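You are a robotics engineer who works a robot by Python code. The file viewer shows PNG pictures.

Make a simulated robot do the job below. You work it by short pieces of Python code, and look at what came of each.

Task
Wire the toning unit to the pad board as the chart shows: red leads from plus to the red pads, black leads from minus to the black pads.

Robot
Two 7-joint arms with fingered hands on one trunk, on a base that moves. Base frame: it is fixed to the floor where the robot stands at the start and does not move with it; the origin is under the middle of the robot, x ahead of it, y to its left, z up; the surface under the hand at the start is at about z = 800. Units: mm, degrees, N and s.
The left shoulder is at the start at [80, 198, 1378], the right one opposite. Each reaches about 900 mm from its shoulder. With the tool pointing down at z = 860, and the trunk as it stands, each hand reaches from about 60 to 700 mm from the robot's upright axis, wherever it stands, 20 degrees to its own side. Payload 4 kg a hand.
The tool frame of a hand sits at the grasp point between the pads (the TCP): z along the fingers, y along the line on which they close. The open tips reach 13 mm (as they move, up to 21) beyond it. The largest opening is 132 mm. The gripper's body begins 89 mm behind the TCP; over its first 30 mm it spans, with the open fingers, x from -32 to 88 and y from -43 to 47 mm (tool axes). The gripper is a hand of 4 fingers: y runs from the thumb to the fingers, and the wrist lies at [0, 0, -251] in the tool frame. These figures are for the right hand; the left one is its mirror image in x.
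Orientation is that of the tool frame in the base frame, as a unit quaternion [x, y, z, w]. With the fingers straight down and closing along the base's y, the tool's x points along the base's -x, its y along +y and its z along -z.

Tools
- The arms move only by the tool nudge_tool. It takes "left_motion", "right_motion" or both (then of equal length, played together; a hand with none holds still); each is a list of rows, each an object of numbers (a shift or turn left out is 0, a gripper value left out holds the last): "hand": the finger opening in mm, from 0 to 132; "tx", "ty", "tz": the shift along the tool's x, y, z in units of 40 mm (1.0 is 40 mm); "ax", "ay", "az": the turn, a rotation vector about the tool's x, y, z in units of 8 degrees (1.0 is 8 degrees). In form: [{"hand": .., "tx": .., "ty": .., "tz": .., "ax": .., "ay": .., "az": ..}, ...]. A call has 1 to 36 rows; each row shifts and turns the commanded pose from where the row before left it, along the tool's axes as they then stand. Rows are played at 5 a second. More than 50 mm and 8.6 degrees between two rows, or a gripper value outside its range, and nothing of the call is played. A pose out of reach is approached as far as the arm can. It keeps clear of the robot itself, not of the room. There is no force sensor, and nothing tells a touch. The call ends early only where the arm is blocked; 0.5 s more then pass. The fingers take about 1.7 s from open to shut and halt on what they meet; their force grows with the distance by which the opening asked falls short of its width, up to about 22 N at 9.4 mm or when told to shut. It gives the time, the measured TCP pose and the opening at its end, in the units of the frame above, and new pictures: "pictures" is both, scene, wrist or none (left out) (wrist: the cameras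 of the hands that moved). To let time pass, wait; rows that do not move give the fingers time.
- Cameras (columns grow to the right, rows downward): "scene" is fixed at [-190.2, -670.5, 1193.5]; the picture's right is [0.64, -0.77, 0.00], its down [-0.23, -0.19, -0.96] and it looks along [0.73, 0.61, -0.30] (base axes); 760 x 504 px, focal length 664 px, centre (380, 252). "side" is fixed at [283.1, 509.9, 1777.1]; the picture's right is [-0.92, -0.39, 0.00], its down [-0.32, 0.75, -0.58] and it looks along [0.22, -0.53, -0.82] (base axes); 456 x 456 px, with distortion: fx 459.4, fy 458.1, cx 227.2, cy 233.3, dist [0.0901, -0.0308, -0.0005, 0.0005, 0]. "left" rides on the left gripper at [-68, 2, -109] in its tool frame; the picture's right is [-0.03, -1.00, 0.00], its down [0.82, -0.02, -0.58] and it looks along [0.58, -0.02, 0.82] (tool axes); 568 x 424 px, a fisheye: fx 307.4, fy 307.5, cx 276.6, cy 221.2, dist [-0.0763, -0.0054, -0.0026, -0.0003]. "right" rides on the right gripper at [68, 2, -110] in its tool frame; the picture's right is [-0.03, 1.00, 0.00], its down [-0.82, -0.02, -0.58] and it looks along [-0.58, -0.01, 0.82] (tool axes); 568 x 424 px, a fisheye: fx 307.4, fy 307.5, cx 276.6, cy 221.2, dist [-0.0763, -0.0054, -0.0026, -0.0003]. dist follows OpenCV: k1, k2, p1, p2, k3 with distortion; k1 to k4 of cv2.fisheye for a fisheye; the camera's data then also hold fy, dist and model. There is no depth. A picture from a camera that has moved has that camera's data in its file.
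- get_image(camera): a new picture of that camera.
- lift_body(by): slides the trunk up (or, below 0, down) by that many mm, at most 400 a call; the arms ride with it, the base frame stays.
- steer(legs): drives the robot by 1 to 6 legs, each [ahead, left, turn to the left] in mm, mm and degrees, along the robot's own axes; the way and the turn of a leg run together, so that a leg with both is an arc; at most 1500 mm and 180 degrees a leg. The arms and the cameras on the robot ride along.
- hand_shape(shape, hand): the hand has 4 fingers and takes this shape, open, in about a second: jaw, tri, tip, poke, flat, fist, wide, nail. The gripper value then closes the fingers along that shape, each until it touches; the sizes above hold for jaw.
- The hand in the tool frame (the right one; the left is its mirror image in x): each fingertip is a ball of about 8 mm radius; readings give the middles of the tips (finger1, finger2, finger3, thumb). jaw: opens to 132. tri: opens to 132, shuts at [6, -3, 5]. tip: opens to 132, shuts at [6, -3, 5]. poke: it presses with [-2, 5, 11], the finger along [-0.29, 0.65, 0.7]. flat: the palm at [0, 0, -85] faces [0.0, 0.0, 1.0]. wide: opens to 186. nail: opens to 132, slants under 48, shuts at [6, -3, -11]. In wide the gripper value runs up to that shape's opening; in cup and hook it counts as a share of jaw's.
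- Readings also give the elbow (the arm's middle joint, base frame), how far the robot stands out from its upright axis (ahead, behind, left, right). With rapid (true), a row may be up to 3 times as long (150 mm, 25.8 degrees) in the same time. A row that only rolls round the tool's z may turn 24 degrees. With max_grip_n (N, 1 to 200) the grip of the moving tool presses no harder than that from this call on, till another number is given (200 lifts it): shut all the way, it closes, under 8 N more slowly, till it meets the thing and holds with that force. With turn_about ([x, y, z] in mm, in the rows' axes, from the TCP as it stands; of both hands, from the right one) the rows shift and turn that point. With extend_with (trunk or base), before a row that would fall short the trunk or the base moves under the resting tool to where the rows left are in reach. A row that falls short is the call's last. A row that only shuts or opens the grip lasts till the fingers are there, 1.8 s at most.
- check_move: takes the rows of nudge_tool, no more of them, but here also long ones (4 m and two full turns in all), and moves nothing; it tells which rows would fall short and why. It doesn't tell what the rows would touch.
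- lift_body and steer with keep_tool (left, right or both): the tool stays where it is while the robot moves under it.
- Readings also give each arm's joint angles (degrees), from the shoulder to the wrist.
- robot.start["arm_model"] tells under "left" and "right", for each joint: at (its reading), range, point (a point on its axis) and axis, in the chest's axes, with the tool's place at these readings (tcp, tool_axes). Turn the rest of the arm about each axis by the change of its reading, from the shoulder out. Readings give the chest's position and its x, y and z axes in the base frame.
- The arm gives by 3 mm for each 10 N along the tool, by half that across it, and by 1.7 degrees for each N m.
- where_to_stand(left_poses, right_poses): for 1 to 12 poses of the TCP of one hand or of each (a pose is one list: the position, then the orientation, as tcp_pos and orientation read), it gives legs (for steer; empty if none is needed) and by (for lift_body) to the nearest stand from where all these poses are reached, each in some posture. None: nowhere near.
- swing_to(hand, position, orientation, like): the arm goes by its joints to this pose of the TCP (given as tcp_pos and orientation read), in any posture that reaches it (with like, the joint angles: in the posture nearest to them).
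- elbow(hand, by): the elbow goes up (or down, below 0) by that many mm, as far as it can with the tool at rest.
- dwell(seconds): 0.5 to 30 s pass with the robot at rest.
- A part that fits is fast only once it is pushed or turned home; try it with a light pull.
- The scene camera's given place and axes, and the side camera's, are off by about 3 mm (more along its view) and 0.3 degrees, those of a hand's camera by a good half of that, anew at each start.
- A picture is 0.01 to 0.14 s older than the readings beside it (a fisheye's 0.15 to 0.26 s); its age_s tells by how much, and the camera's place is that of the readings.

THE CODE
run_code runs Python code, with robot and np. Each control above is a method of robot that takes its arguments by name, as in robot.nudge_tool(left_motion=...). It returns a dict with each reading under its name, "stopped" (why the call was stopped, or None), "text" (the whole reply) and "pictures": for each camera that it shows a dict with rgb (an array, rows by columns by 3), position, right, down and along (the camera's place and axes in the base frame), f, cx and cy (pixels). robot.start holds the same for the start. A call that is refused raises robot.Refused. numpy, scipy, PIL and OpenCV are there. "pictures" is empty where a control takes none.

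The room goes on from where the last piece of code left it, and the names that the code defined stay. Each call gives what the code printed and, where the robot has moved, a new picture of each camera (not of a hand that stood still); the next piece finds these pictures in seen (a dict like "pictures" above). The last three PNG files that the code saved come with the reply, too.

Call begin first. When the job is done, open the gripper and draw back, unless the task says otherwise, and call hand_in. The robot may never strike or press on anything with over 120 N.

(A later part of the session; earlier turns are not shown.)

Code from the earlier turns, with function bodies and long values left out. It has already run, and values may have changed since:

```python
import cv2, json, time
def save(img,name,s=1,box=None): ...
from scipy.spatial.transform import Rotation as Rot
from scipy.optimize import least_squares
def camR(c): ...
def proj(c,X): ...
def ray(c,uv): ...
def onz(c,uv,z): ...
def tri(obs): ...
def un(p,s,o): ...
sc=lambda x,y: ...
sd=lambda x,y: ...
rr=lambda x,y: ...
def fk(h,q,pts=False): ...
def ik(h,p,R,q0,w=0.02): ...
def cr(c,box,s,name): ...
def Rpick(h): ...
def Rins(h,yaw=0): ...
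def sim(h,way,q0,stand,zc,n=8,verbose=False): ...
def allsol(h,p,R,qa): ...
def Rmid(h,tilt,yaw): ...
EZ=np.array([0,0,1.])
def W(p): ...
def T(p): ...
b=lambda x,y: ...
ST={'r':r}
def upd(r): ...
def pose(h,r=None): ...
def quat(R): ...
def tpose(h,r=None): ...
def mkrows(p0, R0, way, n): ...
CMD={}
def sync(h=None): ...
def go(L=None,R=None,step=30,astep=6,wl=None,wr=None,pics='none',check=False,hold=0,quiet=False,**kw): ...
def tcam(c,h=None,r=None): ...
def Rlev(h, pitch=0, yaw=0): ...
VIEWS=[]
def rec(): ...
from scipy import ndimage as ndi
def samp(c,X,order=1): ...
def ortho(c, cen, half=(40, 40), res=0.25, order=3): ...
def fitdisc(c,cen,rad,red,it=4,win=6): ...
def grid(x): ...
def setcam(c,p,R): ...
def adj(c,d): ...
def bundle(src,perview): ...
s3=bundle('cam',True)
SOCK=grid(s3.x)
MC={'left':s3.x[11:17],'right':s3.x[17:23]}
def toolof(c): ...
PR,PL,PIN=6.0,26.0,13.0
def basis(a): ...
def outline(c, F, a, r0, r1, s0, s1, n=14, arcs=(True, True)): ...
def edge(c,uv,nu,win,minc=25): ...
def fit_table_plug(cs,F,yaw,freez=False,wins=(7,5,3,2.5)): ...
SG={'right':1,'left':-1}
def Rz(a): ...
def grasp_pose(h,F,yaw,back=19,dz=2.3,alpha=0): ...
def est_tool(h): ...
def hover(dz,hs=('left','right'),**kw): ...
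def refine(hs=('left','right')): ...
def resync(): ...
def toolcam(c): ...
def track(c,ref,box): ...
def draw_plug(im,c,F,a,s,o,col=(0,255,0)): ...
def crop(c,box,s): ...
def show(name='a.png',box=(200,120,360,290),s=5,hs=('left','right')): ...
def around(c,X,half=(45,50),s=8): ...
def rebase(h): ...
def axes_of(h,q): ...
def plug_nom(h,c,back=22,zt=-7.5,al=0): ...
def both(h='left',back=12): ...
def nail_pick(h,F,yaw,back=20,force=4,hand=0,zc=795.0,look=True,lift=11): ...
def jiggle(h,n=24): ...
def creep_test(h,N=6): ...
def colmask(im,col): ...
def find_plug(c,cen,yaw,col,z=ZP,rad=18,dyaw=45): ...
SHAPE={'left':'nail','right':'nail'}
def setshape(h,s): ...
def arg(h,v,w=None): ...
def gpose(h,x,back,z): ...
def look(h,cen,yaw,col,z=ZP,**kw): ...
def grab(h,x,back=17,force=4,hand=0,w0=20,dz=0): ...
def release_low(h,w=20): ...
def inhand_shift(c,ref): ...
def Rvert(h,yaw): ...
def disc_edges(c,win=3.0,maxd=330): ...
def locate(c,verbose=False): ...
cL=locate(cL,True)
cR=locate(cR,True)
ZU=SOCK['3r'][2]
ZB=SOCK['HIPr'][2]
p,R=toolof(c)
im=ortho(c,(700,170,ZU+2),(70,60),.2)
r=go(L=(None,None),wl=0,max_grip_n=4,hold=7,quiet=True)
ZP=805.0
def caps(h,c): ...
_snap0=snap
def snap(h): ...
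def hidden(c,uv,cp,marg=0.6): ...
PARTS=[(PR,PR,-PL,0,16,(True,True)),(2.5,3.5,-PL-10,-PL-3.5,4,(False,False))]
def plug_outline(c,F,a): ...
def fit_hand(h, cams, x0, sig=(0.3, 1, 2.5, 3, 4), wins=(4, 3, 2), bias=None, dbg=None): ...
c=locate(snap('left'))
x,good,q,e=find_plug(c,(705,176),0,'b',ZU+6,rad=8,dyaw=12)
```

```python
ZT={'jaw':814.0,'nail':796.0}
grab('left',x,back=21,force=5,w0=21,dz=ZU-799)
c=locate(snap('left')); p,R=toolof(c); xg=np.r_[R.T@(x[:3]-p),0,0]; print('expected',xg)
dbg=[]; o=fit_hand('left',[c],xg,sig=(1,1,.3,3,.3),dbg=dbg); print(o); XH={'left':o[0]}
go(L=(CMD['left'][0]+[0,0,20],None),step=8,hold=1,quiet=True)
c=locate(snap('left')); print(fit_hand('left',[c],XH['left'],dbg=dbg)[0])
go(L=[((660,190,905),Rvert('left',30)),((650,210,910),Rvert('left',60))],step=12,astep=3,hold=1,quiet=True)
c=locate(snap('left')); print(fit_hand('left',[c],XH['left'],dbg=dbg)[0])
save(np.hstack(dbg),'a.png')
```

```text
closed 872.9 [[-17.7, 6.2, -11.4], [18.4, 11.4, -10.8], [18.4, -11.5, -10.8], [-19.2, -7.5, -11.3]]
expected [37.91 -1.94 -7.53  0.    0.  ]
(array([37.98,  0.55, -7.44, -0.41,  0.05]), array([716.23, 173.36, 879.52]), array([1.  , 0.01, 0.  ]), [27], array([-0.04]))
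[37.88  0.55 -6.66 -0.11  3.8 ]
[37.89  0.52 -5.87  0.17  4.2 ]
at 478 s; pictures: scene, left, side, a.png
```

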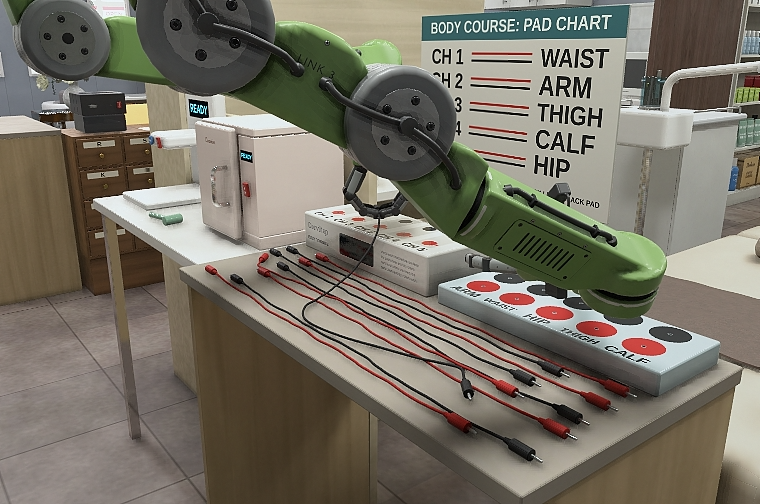

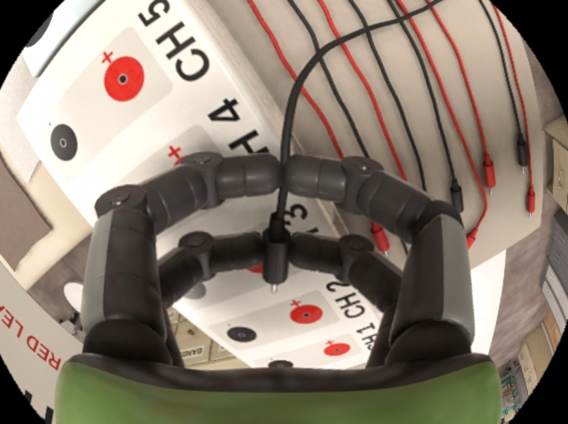

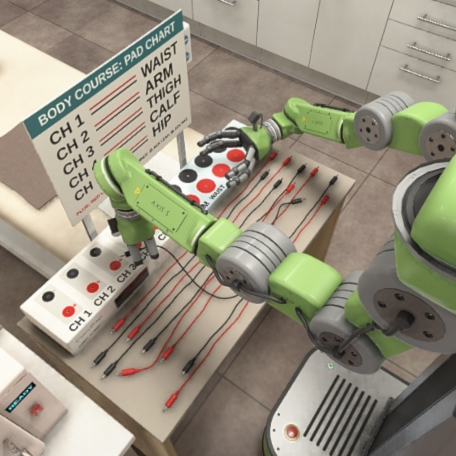

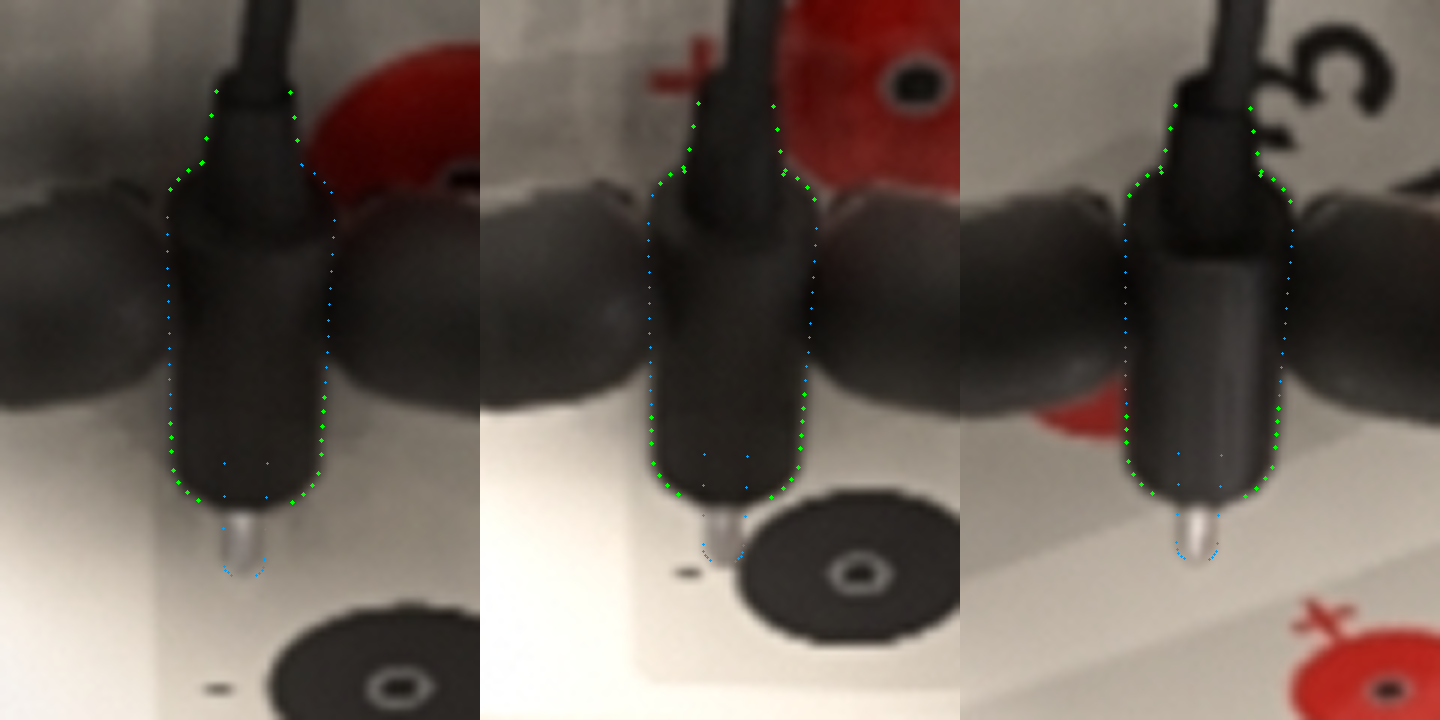

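```python
dbg=[]
go(L=[((660,200,935),Rmid('left',35,35))],step=12,astep=3,hold=1,quiet=True)
c=locate(snap('left')); o=fit_hand('left',[c],XH['left'],dbg=dbg); print(o[0],o[3])
go(L=[((680,170,950),Rlev('left',30,40)),((720,130,945),Rlev('left',4,25))],step=12,astep=3,hold=1)
c=locate(snap('left'),True); o=fit_hand('left',[c],XH['left'],dbg=dbg); print(o[0],o[3],o[1],o[2])
c2=locate(snap('right'),True); o=fit_hand('left',[c,c2],o[0],sig=(2,1,2.5,3,4),dbg=dbg); print(o)
save(np.hstack(dbg),'a.png')
```

```text
[37.89  0.59 -5.46  0.36  4.1 ] [30]
left at [718.8 130.  946.1] err [-1.2 -0.   1.1] [ 0.3 -0.3  0. ] w 3.1 q [-2, -9, 31, 56, 115, -28, -14] zc 1369.7
locate left 206 187 med 0.089 shift [-0.39  0.82 -1.43] [-0.32  0.44  0.05] bias -0.06 ['2b', '3b', '4r', '5b', '5r', 'ARMb', 'WAISTr']
[37.88  0.53 -4.81  0.51  5.25] [30] [711.6  132.78 906.44] [ 0.02  0.   -1.  ]
locate right 260 244 med 0.101 shift [ 0.94 -1.69 -0.07] [-0.1   0.05 -0.03] bias 0.06 ['ARMb', 'ARMr', 'HIPb', 'HIPr', 'WAISTb', 'WAISTr']
(array([36.94,  0.55, -5.56,  0.5 ,  6.4 ]), array([710.99, 133.09, 907.44]), array([ 0.04, -0.01, -1.  ]), [30, 15], array([0.18, 0.05]))
at 488 s; pictures: scene, left, side, a.png
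```

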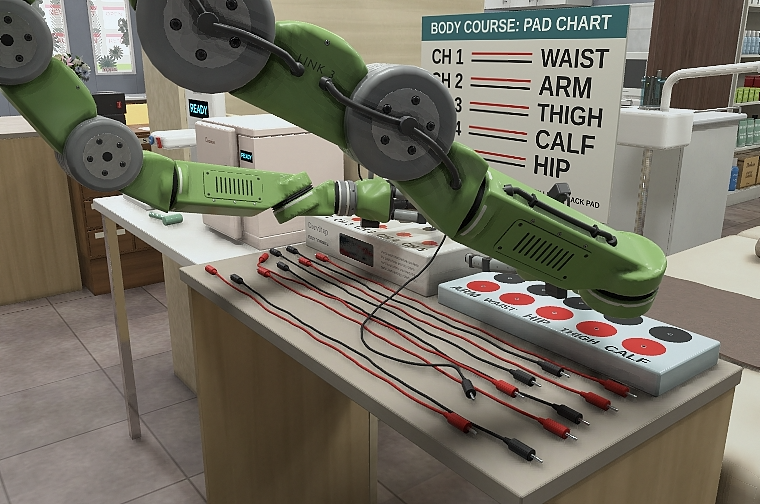

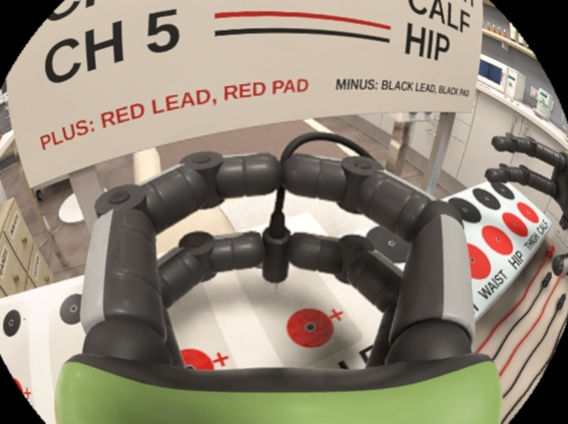

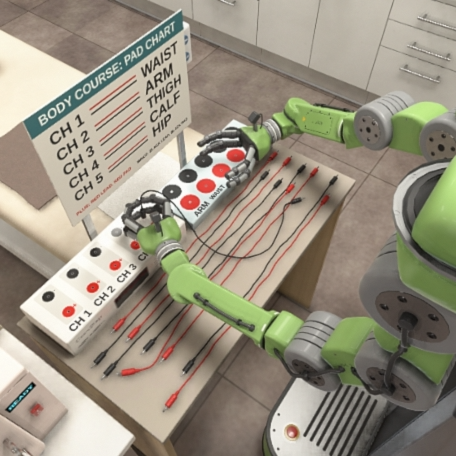

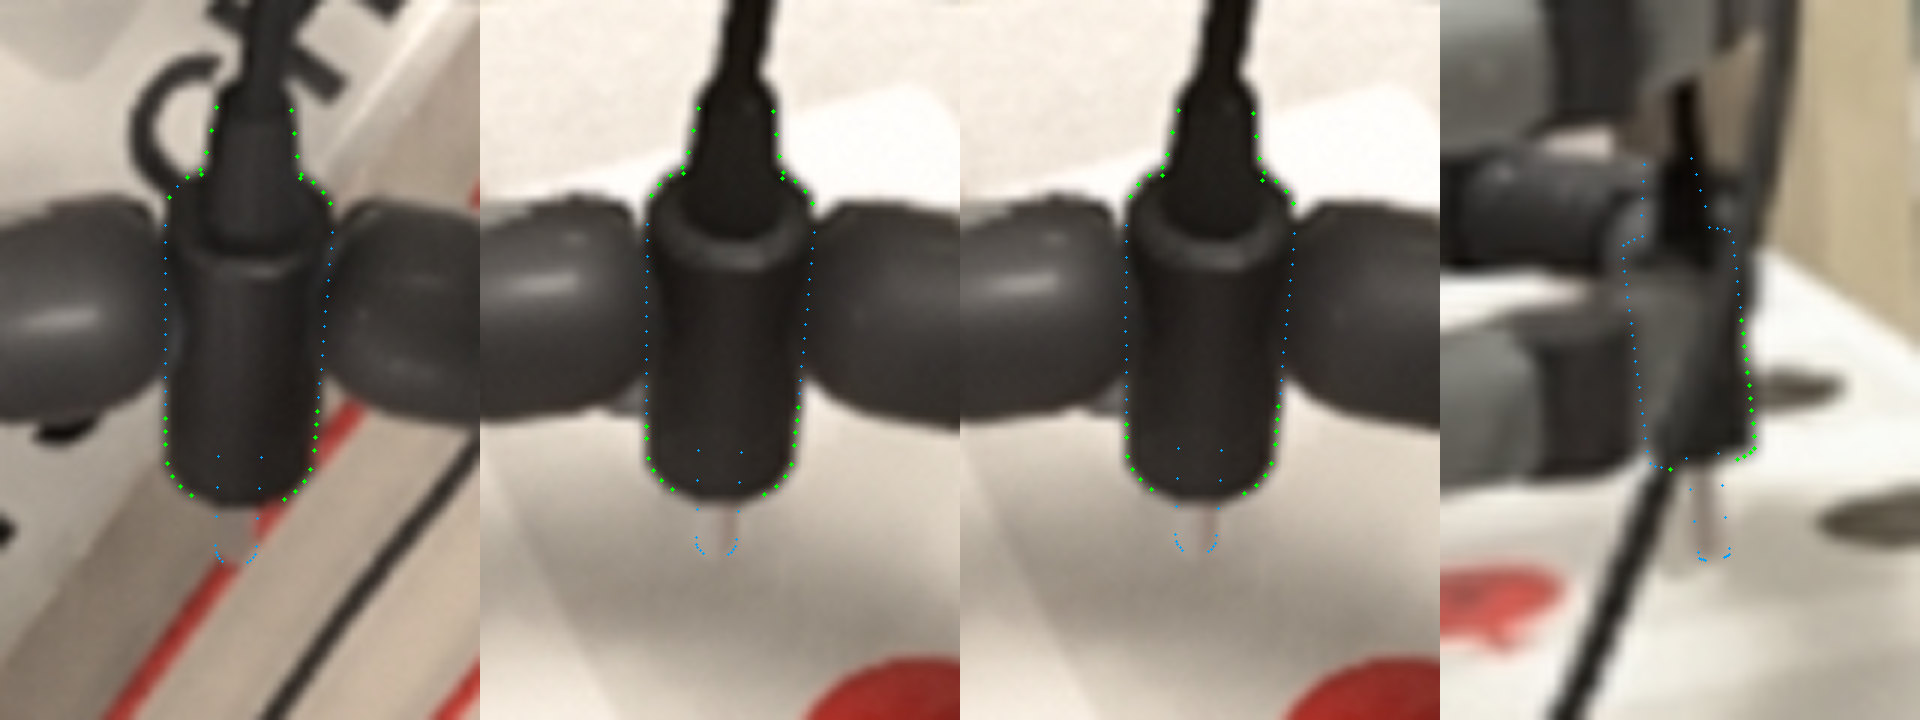

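```python
ALLV=[adj(adj(c,MC[c['h']]),s3.x[23+6*i:29+6*i]) for i,c in enumerate(VIEWS)]+[c,c2,cL,cR]
def edge_bundle(views,x0):
    Es=[disc_edges(v,2.0,420) for v in views]; G0=grid(x0)
    D=[(np.array([e[0]-SOCK[e[3]] for e in E]),np.array([e[1] for e in E]),np.array([e[2] for e in E]),[e[3] for e in E]) for E in Es]
    from scipy.sparse import lil_matrix
    def f(x):
        G=grid(x); o=[]
        for i,(v,(dx,uv,nu,nm)) in enumerate(zip(views,D)):
            un_=np.array([n[0].isdigit() for n in nm]); sc_=np.where(un_,x[11],x[12])
            X=np.array([G[n] for n in nm])+dx*sc_[:,None]; y=x[13+7*i:20+7*i]
            r_=(((uv-proj(adj(v,y[:6]),X))*nu).sum(1)-y[6])/.15; o.append(np.sign(r_)*np.sqrt(np.log1p(r_**2))); o.append(y/[.4,.4,.4,.08,.08,.08,.1])
        return np.r_[np.concatenate(o),(x[10]-70)/.001]
    n=sum(len(d[0])+7 for d in D)+1; Sp=lil_matrix((n,13+7*len(views)),dtype=int); Sp[:,:13]=1; k=0
    for i,d in enumerate(D): Sp[k:k+len(d[0])+7,13+7*i:20+7*i]=1; k+=len(d[0])+7
    s=least_squares(f,np.r_[x0[:11],1,1,np.zeros(7*len(views))],jac_sparsity=Sp,x_scale='jac',max_nfev=60)
    print([len(d[0]) for d in D]); return s
t0=time.time(); sb=edge_bundle(ALLV,s3.x); print(sb.x[:13].round(3).tolist(),time.time()-t0); print(sb.x[13:].reshape(-1,7)[-6:])
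```

```text
[452, 553, 453, 469, 338, 413, 472, 592, 388, 489, 429, 604, 524, 453, 389, 394, 284, 442, 314, 409, 574, 286]
[692.733, 259.714, 873.615, -0.178, 62.108, 691.482, -150.303, 832.782, -0.164, 62.003, 70.0, 1.007, 1.009] 7.906102180480957
[[ 0.09 -0.    0.01 -0.03  0.    0.02 -0.2 ]
 [-0.22  0.12  0.02  0.01  0.02 -0.02 -0.16]
 [-0.26 -0.29 -0.13 -0.12  0.07 -0.03 -0.2 ]
 [-0.06 -0.13 -0.1  -0.06 -0.02  0.01 -0.18]
 [ 0.29 -0.23 -0.14 -0.03 -0.04  0.01 -0.2 ]
 [ 0.04 -0.09 -0.23 -0.06 -0.06 -0.02 -0.14]]
at 488 s; pictures: none, as the robot has not moved
```

```python
SOCK=grid(sb.x)
import inspect
RADU,RADB=13.09,26.38
_de=disc_edges
def disc_edges(c,win=3.0,maxd=400):
    th=np.linspace(0,2*np.pi,60,endpoint=False); dirs=np.stack([np.cos(th),np.sin(th),0*th],1); E=[]
    if 'f32' not in c: c['f32']=c['rgb'].astype(np.float32)
    for n,X in SOCK.items():
        if np.linalg.norm(X-c['position'])>maxd or (X-c['position'])@c['along']<20: continue
        Pt=X+dirs*(RADU if n[0].isdigit() else RADB); uv=proj(c,Pt); tg=proj(c,Pt+np.cross([0,0,1],dirs)*.2)-uv; nu=np.stack([tg[:,1],-tg[:,0]],1); nu/=np.linalg.norm(nu,axis=1)[:,None]
        nu*=np.sign(((proj(c,Pt+dirs*.2)-uv)*nu).sum(1))[:,None]
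        ins=(uv[:,0]>8)&(uv[:,0]<560)&(uv[:,1]>8)&(uv[:,1]<365)&(np.hypot(uv[:,0]-276,uv[:,1]-221)<285)
        if ins.sum()<5: continue
        e,ok,g=edge(c,uv,nu,win,18)
        S_=lambda q:np.stack([ndi.map_coordinates(c['f32'][...,k],[q[:,1],q[:,0]],order=1,mode='nearest') for k in range(3)],-1)
        a=S_(e-nu*1.7); b=S_(e+nu*1.7)
        ok=ok&ins&(b[:,1]-a[:,1]>28)&(np.abs(b[:,0]-b[:,1])<35)
        ok&=(a[:,0]-a[:,1]>35) if n[-1]=='r' else (np.abs(a[:,0]-a[:,1])<22)
        if 'tips' in c: ok&=~hidden(c,uv,caps(c['h'],c),0.3)
        for i in np.where(ok)[0]: E.append((Pt[i],e[i]+0.17*nu[i],nu[i],n))
    return E
def rot_to(a,b):
    v=np.cross(a,b); s=np.linalg.norm(v); return Rot.from_rotvec(v/max(s,1e-9)*np.arctan2(s,a@b)).as_matrix()
OTHER={'left':'right','right':'left'}
def measure(h,obs=True,dbg=None,sig=None):
    c=locate(snap(h)); cams=[c]
    if obs: cams.append(locate(snap(OTHER[h])))
    x,F,a,n,b=fit_hand(h,cams,XH[h],sig=sig or ((1.0,1,1.5,2,2.5) if obs else (.2,1,1.5,2,2.5)),dbg=dbg); XH[h]=x
    return dict(c=c,cams=cams,x=x,F=F,a=a,n=n,tip=F+a*PIN,ne=[k['nedge'] for k in cams])
def report(m,name):
    print('tip-sock',m['tip']-SOCK[name],'tilt',np.degrees(m['a'][:2]),'x',m['x'],m['n'],m['ne'])
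def aim(h,m,name,height,upright=True,step=8,off=(0,0)):
    p,R=toolof(m['c']); dR=rot_to(m['a'],-EZ) if upright else np.eye(3)
    tgt=SOCK[name]+[off[0],off[1],height]; p2=tgt-dR@(m['tip']-p)
    go(**arg(h,(CMD[h][0]+p2-p,dR@CMD[h][1])),step=step,astep=2,hold=2,quiet=True)
XH['left']=o[0]
m=measure('left'); report(m,'5b'); aim('left',m,'5b',8)
m=measure('left'); report(m,'5b'); aim('left',m,'5b',4)
m=measure('left'); report(m,'5b'); aim('left',m,'5b',1.5)
dbg=[]; m=measure('left',dbg=dbg); report(m,'5b'); save(np.hstack(dbg),'a.png')
```

```text
tip-sock [-43.03  13.57  20.86] tilt [ 2.3  -0.41] x [36.98  0.55 -5.51  0.5   6.4 ] [30, 14] [232, 324]
tip-sock [ 0.04 -0.55  8.65] tilt [ 0.4  -0.27] x [36.47  0.55 -5.88  0.49  7.  ] [30, 3] [235, 329]
tip-sock [ 0.51 -0.83  4.59] tilt [ 0.94 -0.54] x [36.05  0.54 -6.21  0.45  7.6 ] [30, 0] [261, 324]
tip-sock [0.83 0.45 2.58] tilt [ 0.44 -0.08] x [35.7   0.52 -6.48  0.36  8.03] [29, 0] [270, 327]
at 491 s; pictures: scene, left, side, a.png
```

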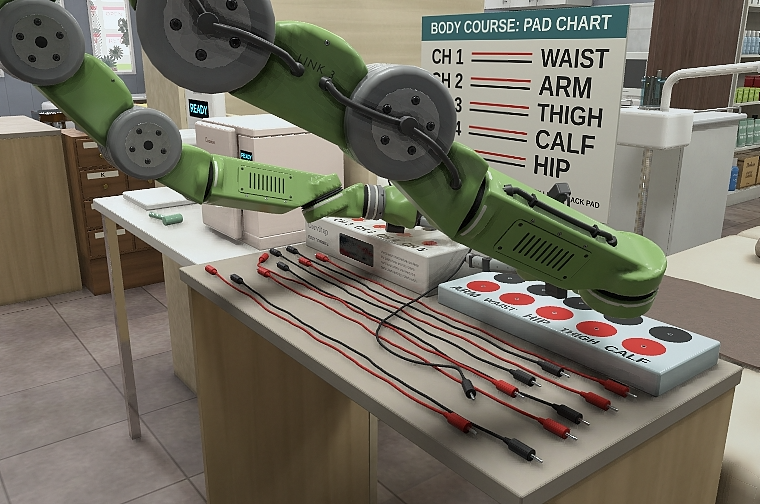

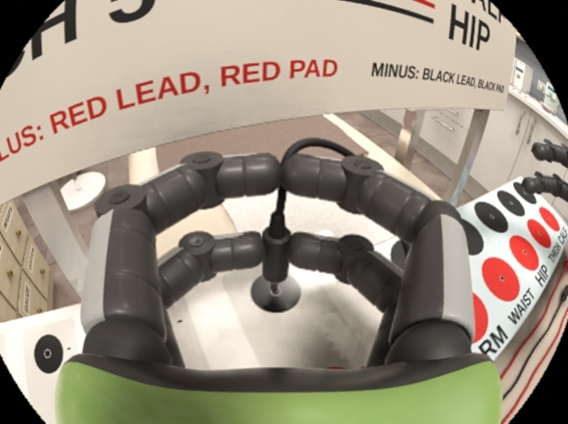

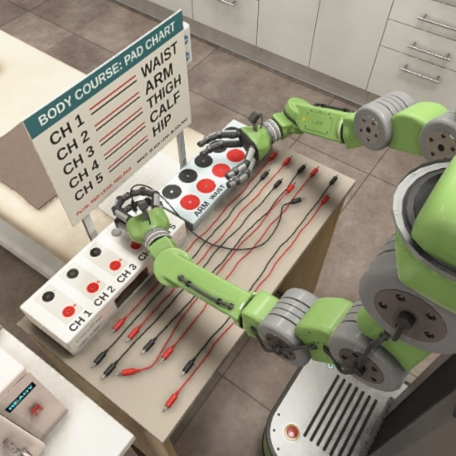

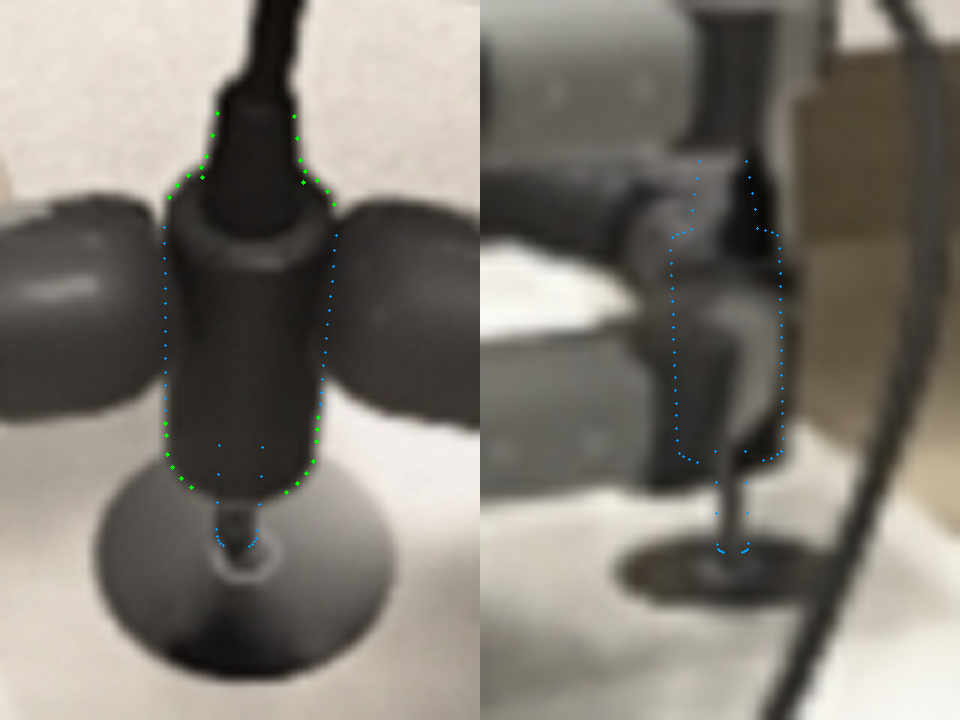

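```python
def views(h,X,obs=True):
    c=snap(h); a=crop(c,(236,190,316,330),4)
    if not obs: return a
    im,o=around(snap(OTHER[h]),X+[0,0,12],(20,35),8); return np.hstack([a,im])
x_fix=XH['left'].copy()
ims=[]
for d in [(-1.0,-0.45,-1.0),(0,0,-2.5),(0,0,-2)]:
    go(L=(CMD['left'][0]+d,None),step=1.5,hold=2,quiet=True)
    XH['left']=x_fix.copy(); m=measure('left',False,sig=(1,1,1,2,2)); report(m,'5b'); ims.append(views('left',SOCK['5b']))
save(np.hstack(ims),'a.png')
```

```text
tip-sock [-0.35  0.29  1.28] tilt [ 0.89 -0.51] x [35.35  0.47 -6.65  0.21  8.71] [29] [277]
tip-sock [-0.06 -0.29 -0.71] tilt [ 1.34 -0.48] x [35.23  0.55 -6.28  0.35  9.1 ] [28] [292]
tip-sock [-0.01 -0.24 -1.89] tilt [ 1.06 -0.92] x [35.13  0.38 -6.3  -0.18  9.07] [29] [291]
at 493 s; pictures: scene, left, side, a.png
```

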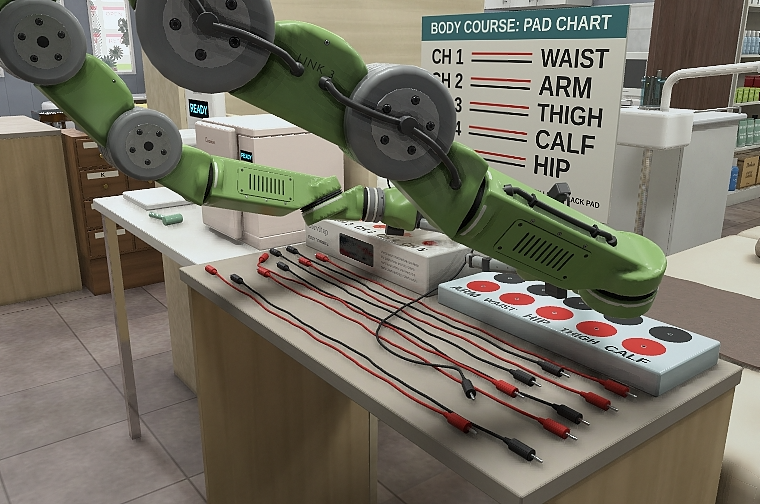

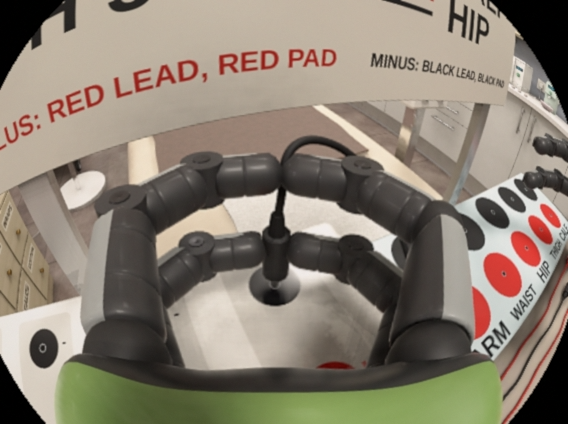

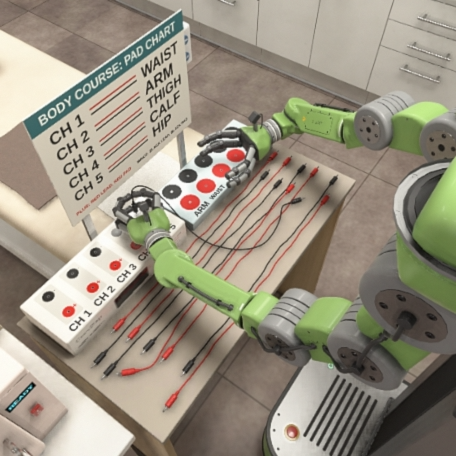

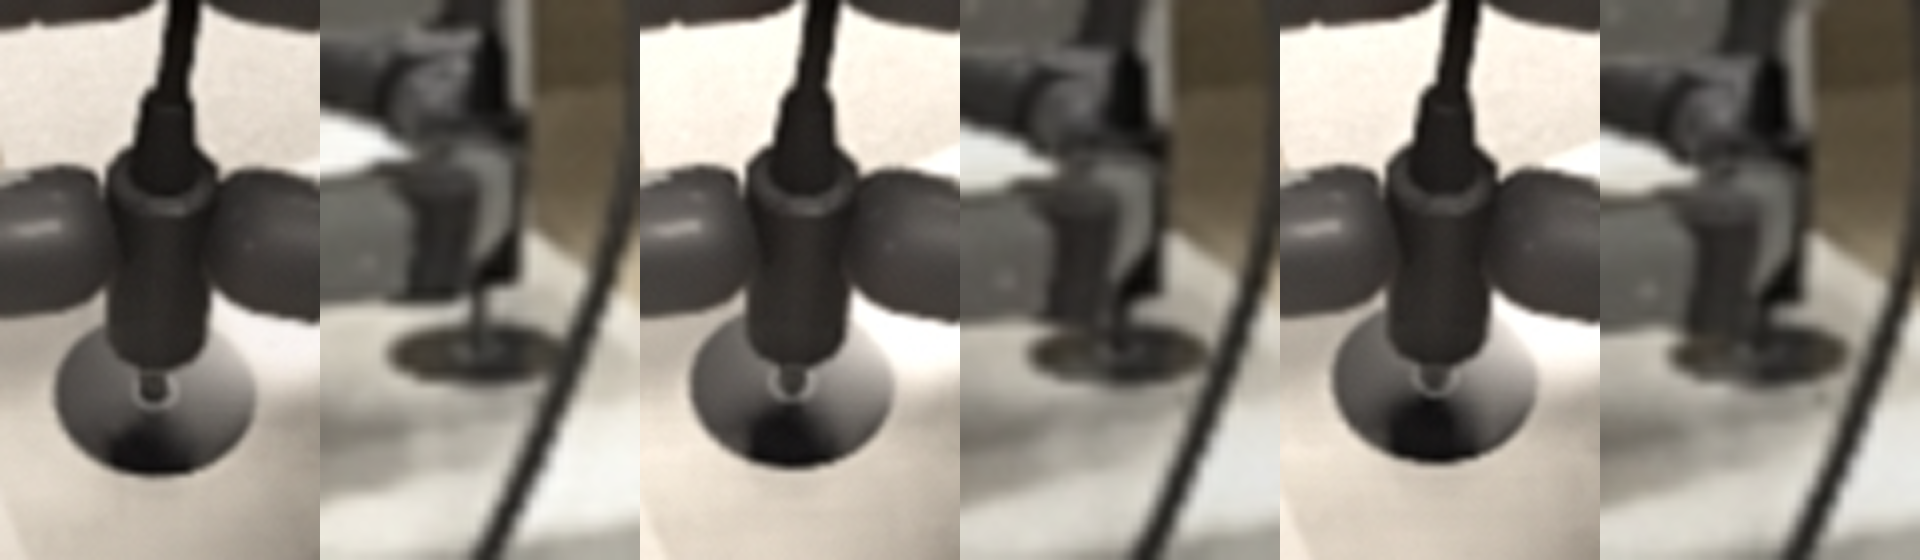

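```python
go(L=(None,None),wl=0,max_grip_n=14,hold=2,quiet=True)
ims=[]; z0=CMD['left'][0][2]
for i in range(5):
    r=go(L=(CMD['left'][0]+[0,0,-2.5],None),step=1.3,hold=2,quiet=True)
    XH['left']=x_fix.copy(); m=measure('left',False,sig=(1.5,1,.5,2,1)); print('cmd',round(CMD['left'][0][2],1),'tool',toolof(m['c'])[0],end=' '); report(m,'5b'); ims.append(views('left',SOCK['5b']))
    if toolof(m['c'])[0][2]-CMD['left'][0][2]>5: break
save(np.hstack(ims[-3:]),'a.png')
```

```text
cmd 915.8 tool [763.92 114.7  915.82] tip-sock [-0.04 -0.12 -4.82] tilt [ 1.18 -1.05] x [35.2   0.47 -6.31 -0.16  9.24] [26] [313]
cmd 913.3 tool [763.64 114.97 914.64] tip-sock [-0.12  0.07 -5.9 ] tilt [ 1.54 -1.25] x [35.08  0.42 -6.24 -0.29  9.6 ] [26] [317]
left at [763.8 114.7 914.5] err [-0.8 -1.6  3.7] [ 0.1 -0.4 -0.1] w 1.7 q [-4, 6, 22, 46, 118, -26, -19] zc 1369.3
cmd 910.8 tool [764.04 114.66 914.09] tip-sock [ 0.09 -0.13 -6.48] tilt [ 1.09 -1.01] x [35.11  0.43 -6.41 -0.28  8.98] [26] [314]
left at [764.4 115.2 912.3] err [-0.2 -1.2  4. ] [ 0.2 -0.3 -0.2] w 1.8 q [-4, 6, 21, 46, 119, -27, -20] zc 1369.1
cmd 908.3 tool [764.2  114.29 912.73] tip-sock [ 0.24 -0.29 -7.83] tilt [ 0.94 -0.65] x [35.09  0.54 -6.45 -0.05  8.68] [26] [317]
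cmd 905.8 tool [763.98 114.3  909.15] tip-sock [  0.12  -0.21 -11.42] tilt [ 1.2  -0.63] x [35.12  0.61 -6.39  0.07  8.98] [26] [320]
at 499 s; pictures: scene, left, side, a.png
```

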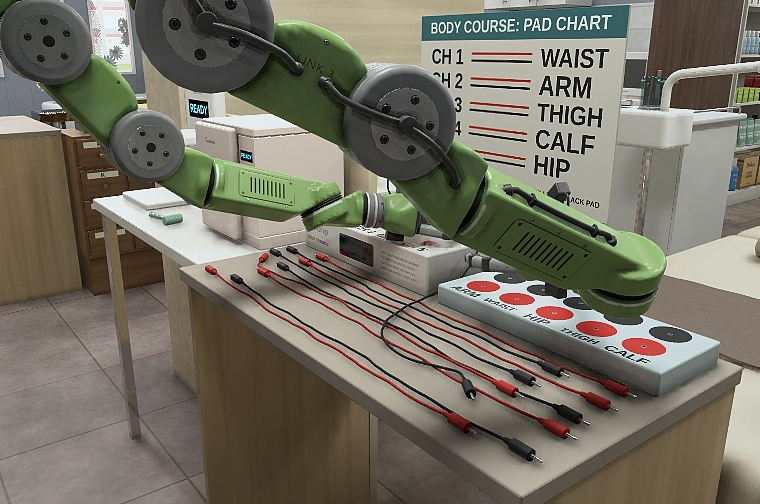

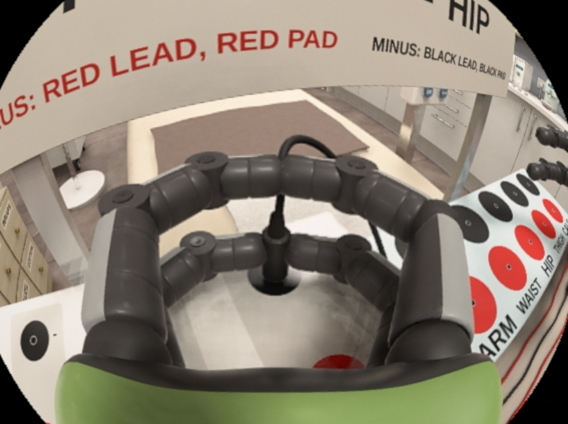

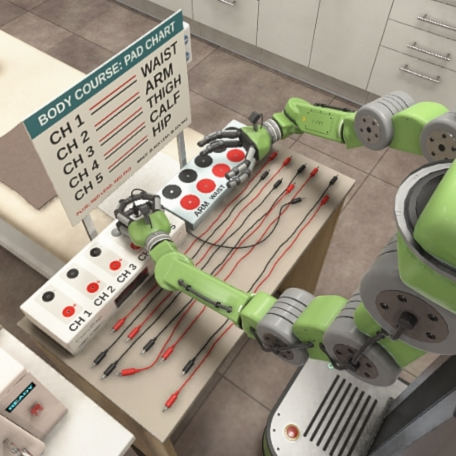

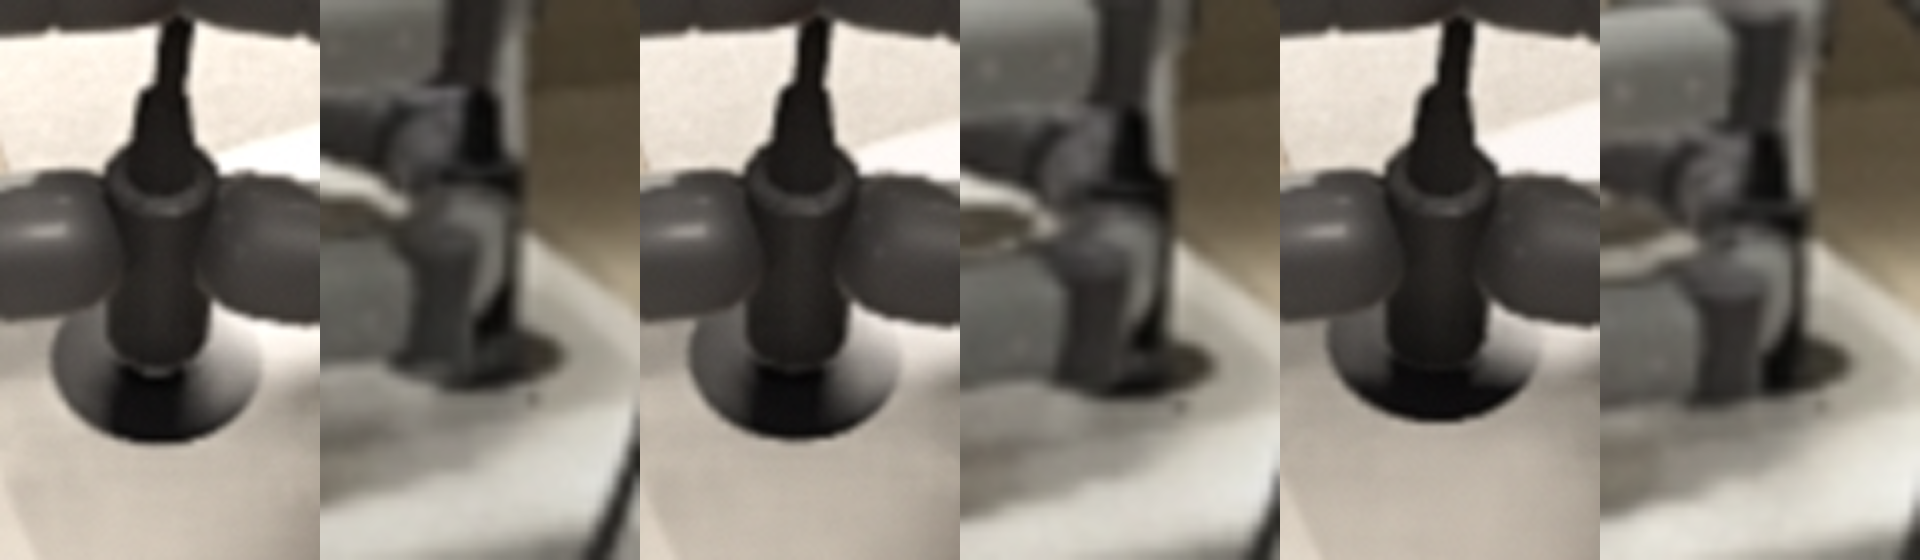

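```python
ims=[]
for i in range(3):
    r=go(L=(CMD['left'][0]+[0,0,-1.7],None),step=1.0,hold=2,quiet=True)
    XH['left']=x_fix.copy(); m=measure('left',False,sig=(1.5,1,.5,2,1)); print('cmd',round(CMD['left'][0][2],1),'tool',toolof(m['c'])[0],end=' '); report(m,'5b'); ims.append(views('left',SOCK['5b']))
    if toolof(m['c'])[0][2]-CMD['left'][0][2]>6: break
save(np.hstack(ims[-3:]),'a.png')
```

```text
left at [764.8 115.4 909. ] err [ 0.2 -1.   4.9] [ 0.1 -0.4 -0.2] w 1.8 q [-4, 7, 19, 46, 120, -27, -21] zc 1369.5
cmd 904.1 tool [764.13 114.37 908.65] tip-sock [  0.15  -0.16 -11.98] tilt [ 0.99 -0.63] x [35.17  0.57 -6.5   0.    8.69] [26] [314]
left at [764.9 114.1 908.6] err [ 0.3 -2.3  6.2] [ 0.1 -0.4 -0.2] w 1.8 q [-4, 7, 19, 46, 120, -27, -21] zc 1369.5
cmd 902.4 tool [763.97 114.31 908.47] tip-sock [  0.19  -0.23 -12.03] tilt [ 1.24 -0.74] x [35.03  0.62 -6.42 -0.01  8.95] [26] [318]
at 501 s; pictures: scene, side, a.png
```

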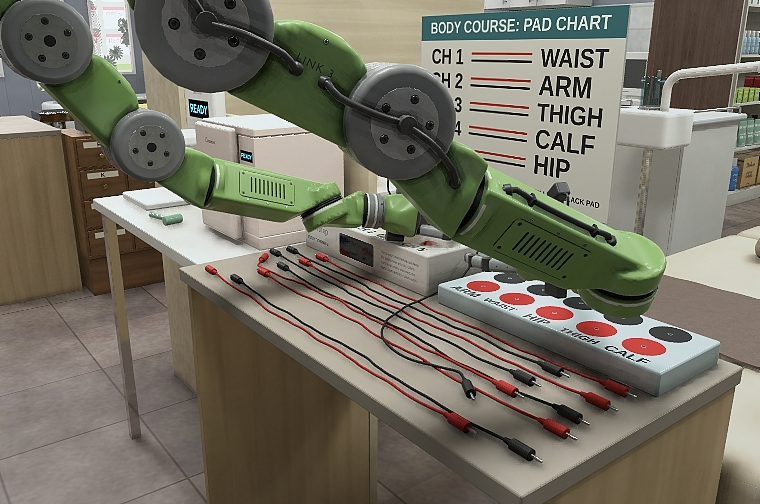

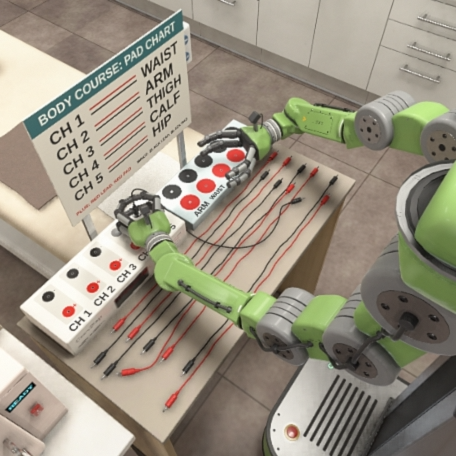

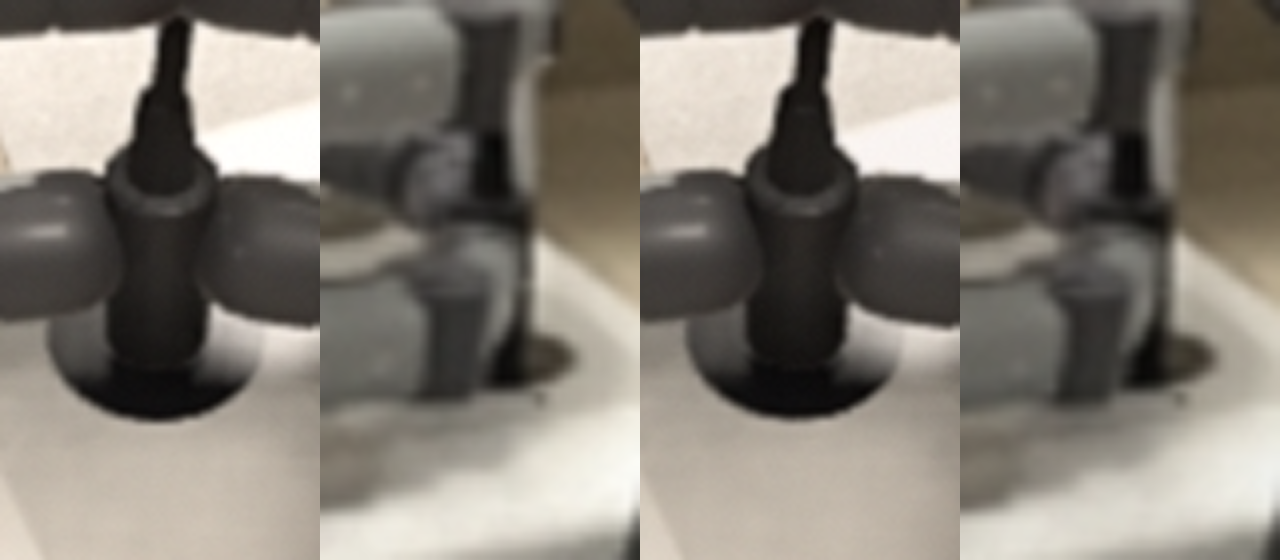

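```python
zt=toolof(m['c'])[0][2]
go(L=(CMD['left'][0]*[1,1,0]+[0,0,zt+2.0],None),step=2,hold=2,quiet=True)
XH['left']=x_fix.copy(); m=measure('left',False,sig=(1.5,1,.5,2,1)); print('pull: tool',toolof(m['c'])[0],end=' '); report(m,'5b')
go(L=(CMD['left'][0]*[1,1,0]+[0,0,zt+.3],None),step=2,hold=1,quiet=True)
go(L=(None,None),wl=24,hold=6,quiet=True)
p,R=CMD['left']; go(L=[(p-R[:,2]*25+[0,0,3],None),(p-R[:,2]*55+[0,0,15],None)],step=8,hold=1,quiet=True)
def seat(cams,name,dbg=None,h0=0.5):
    X=SOCK[name]; cp=sum([caps(c['h'],c) for c in cams if 'tips' in c],[]); x=np.array([h0,0,0,0,0.])
    def world(x):
        a=np.array([np.tan(np.radians(x[1])),np.tan(np.radians(x[2])),-1]); return X+[x[3],x[4],x[0]],a/np.linalg.norm(a)
    for w in (4,3,2):
        E=[]
        for c in cams:
            uv,nu=plug_outline(c,*world(x)); e,ok,g=edge(c,uv,nu,w,12); E.append((e,ok&~hidden(c,uv,cp)))
        def f(y):
            o=[]
            for c,(e,ok) in zip(cams,E):
                uv,nu=plug_outline(c,*world(y)); r_=(((e-uv)*nu).sum(1))[ok]/.25; o.append(np.sign(r_)*np.sqrt(np.log1p(r_**2)))
            return np.r_[np.concatenate(o),y/[10,1,1,.15,.15]]
        x=least_squares(f,x).x
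    if dbg is not None:
        F,a=world(np.zeros(5))
        for c in cams:
            s_=int(np.clip(np.linalg.norm(c['position']-X)/26,5,12)); im,o=around(c,X+[0,0,16],(200//s_,280//s_),s_); draw_plug(im,c,F,a,s_,o); dbg.append(cv2.resize(im,(400,560)))
    return x,[int(ok.sum()) for e,ok in E]
dbg=[]; cams=[locate(snap('left')),locate(snap('right'))]; print(seat(cams,'5b',dbg),seat(cams[:1],'5b'),seat(cams[1:],'5b')); save(np.hstack(dbg),'a.png',1.5)
```

```text
pull: tool [763.68 114.51 909.19] tip-sock [ -0.22  -0.03 -11.72] tilt [ 1.31 -0.71] x [35.48  0.64 -6.31  0.19  9.27] [25] [316]
(array([-0.1 , -0.45,  0.86,  0.01, -0.2 ]), [56, 54]) (array([ 0.39,  1.03,  0.07, -0.05, -0.18]), [56]) (array([-1.32, -1.04,  0.3 , -0.01,  0.01]), [55])
at 508 s; pictures: scene, left, side, a.png
```

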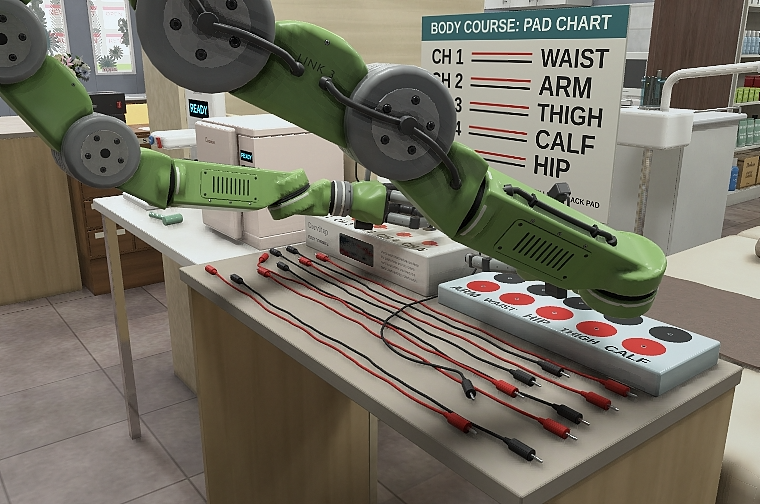

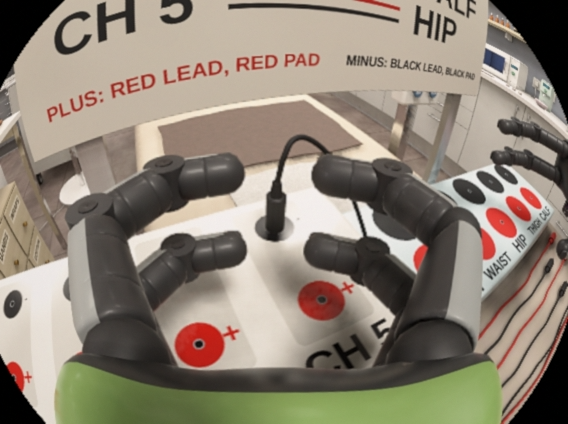

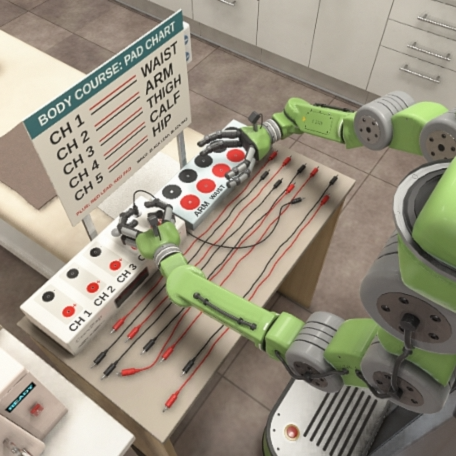

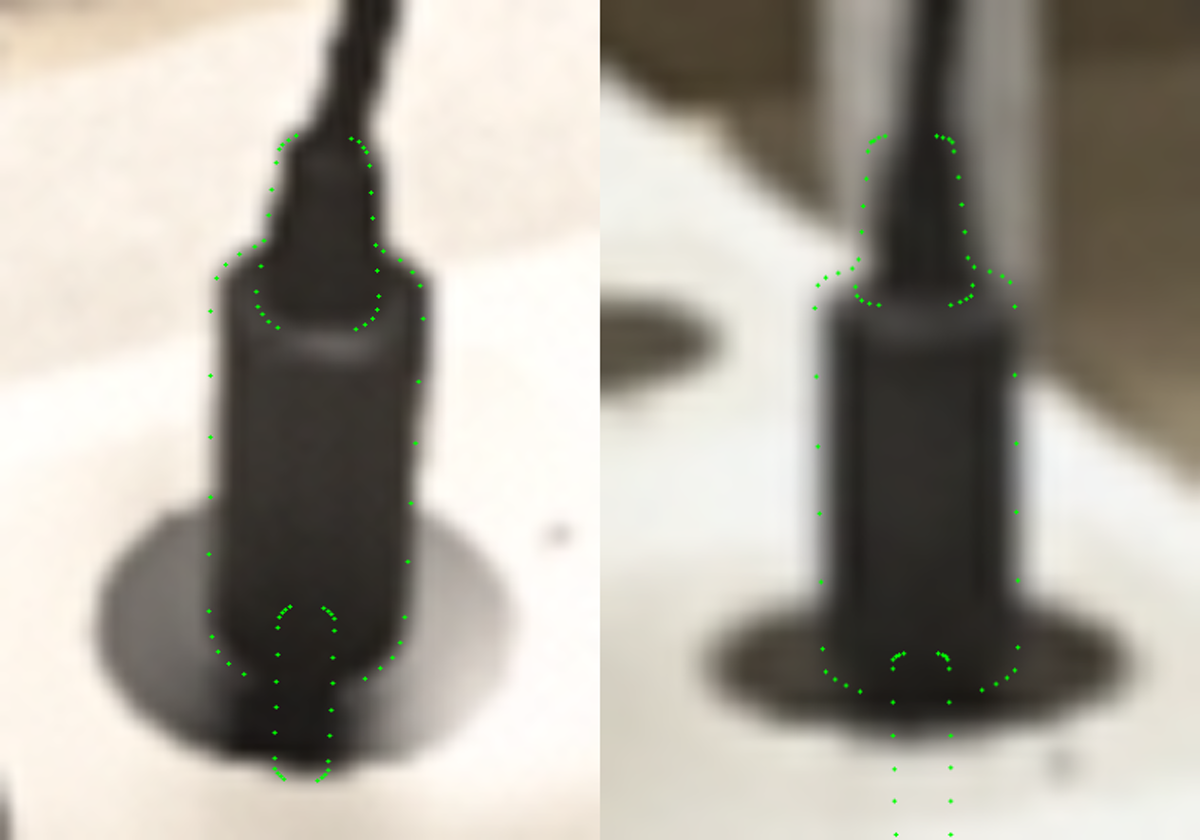

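```python
go(L=[((660,200,960),Rlev('left',25,40)),((570,280,960),Rmid('left',35,15)),((520,340,930),Rpick('left'))],
   R=[((620,-110,950),Rlev('right',25,50)),((570,-140,950),Rmid('right',35,15)),((480,-160,880),Rvert('right',-110))],wl=110,step=22,astep=5,hold=2,quiet=True)
c=snap('right'); print(find_plug(c,(473,-168),-128,'b'))
save(ortho(c,(490,-150,ZP),(100,110),.25),'a.png')
```

```text
(array([ 475.26, -199.48,  804.3 , -110.46]), np.False_, 0.76, np.float64(0.73))
at 514 s; pictures: scene, right, left, side, a.png
```

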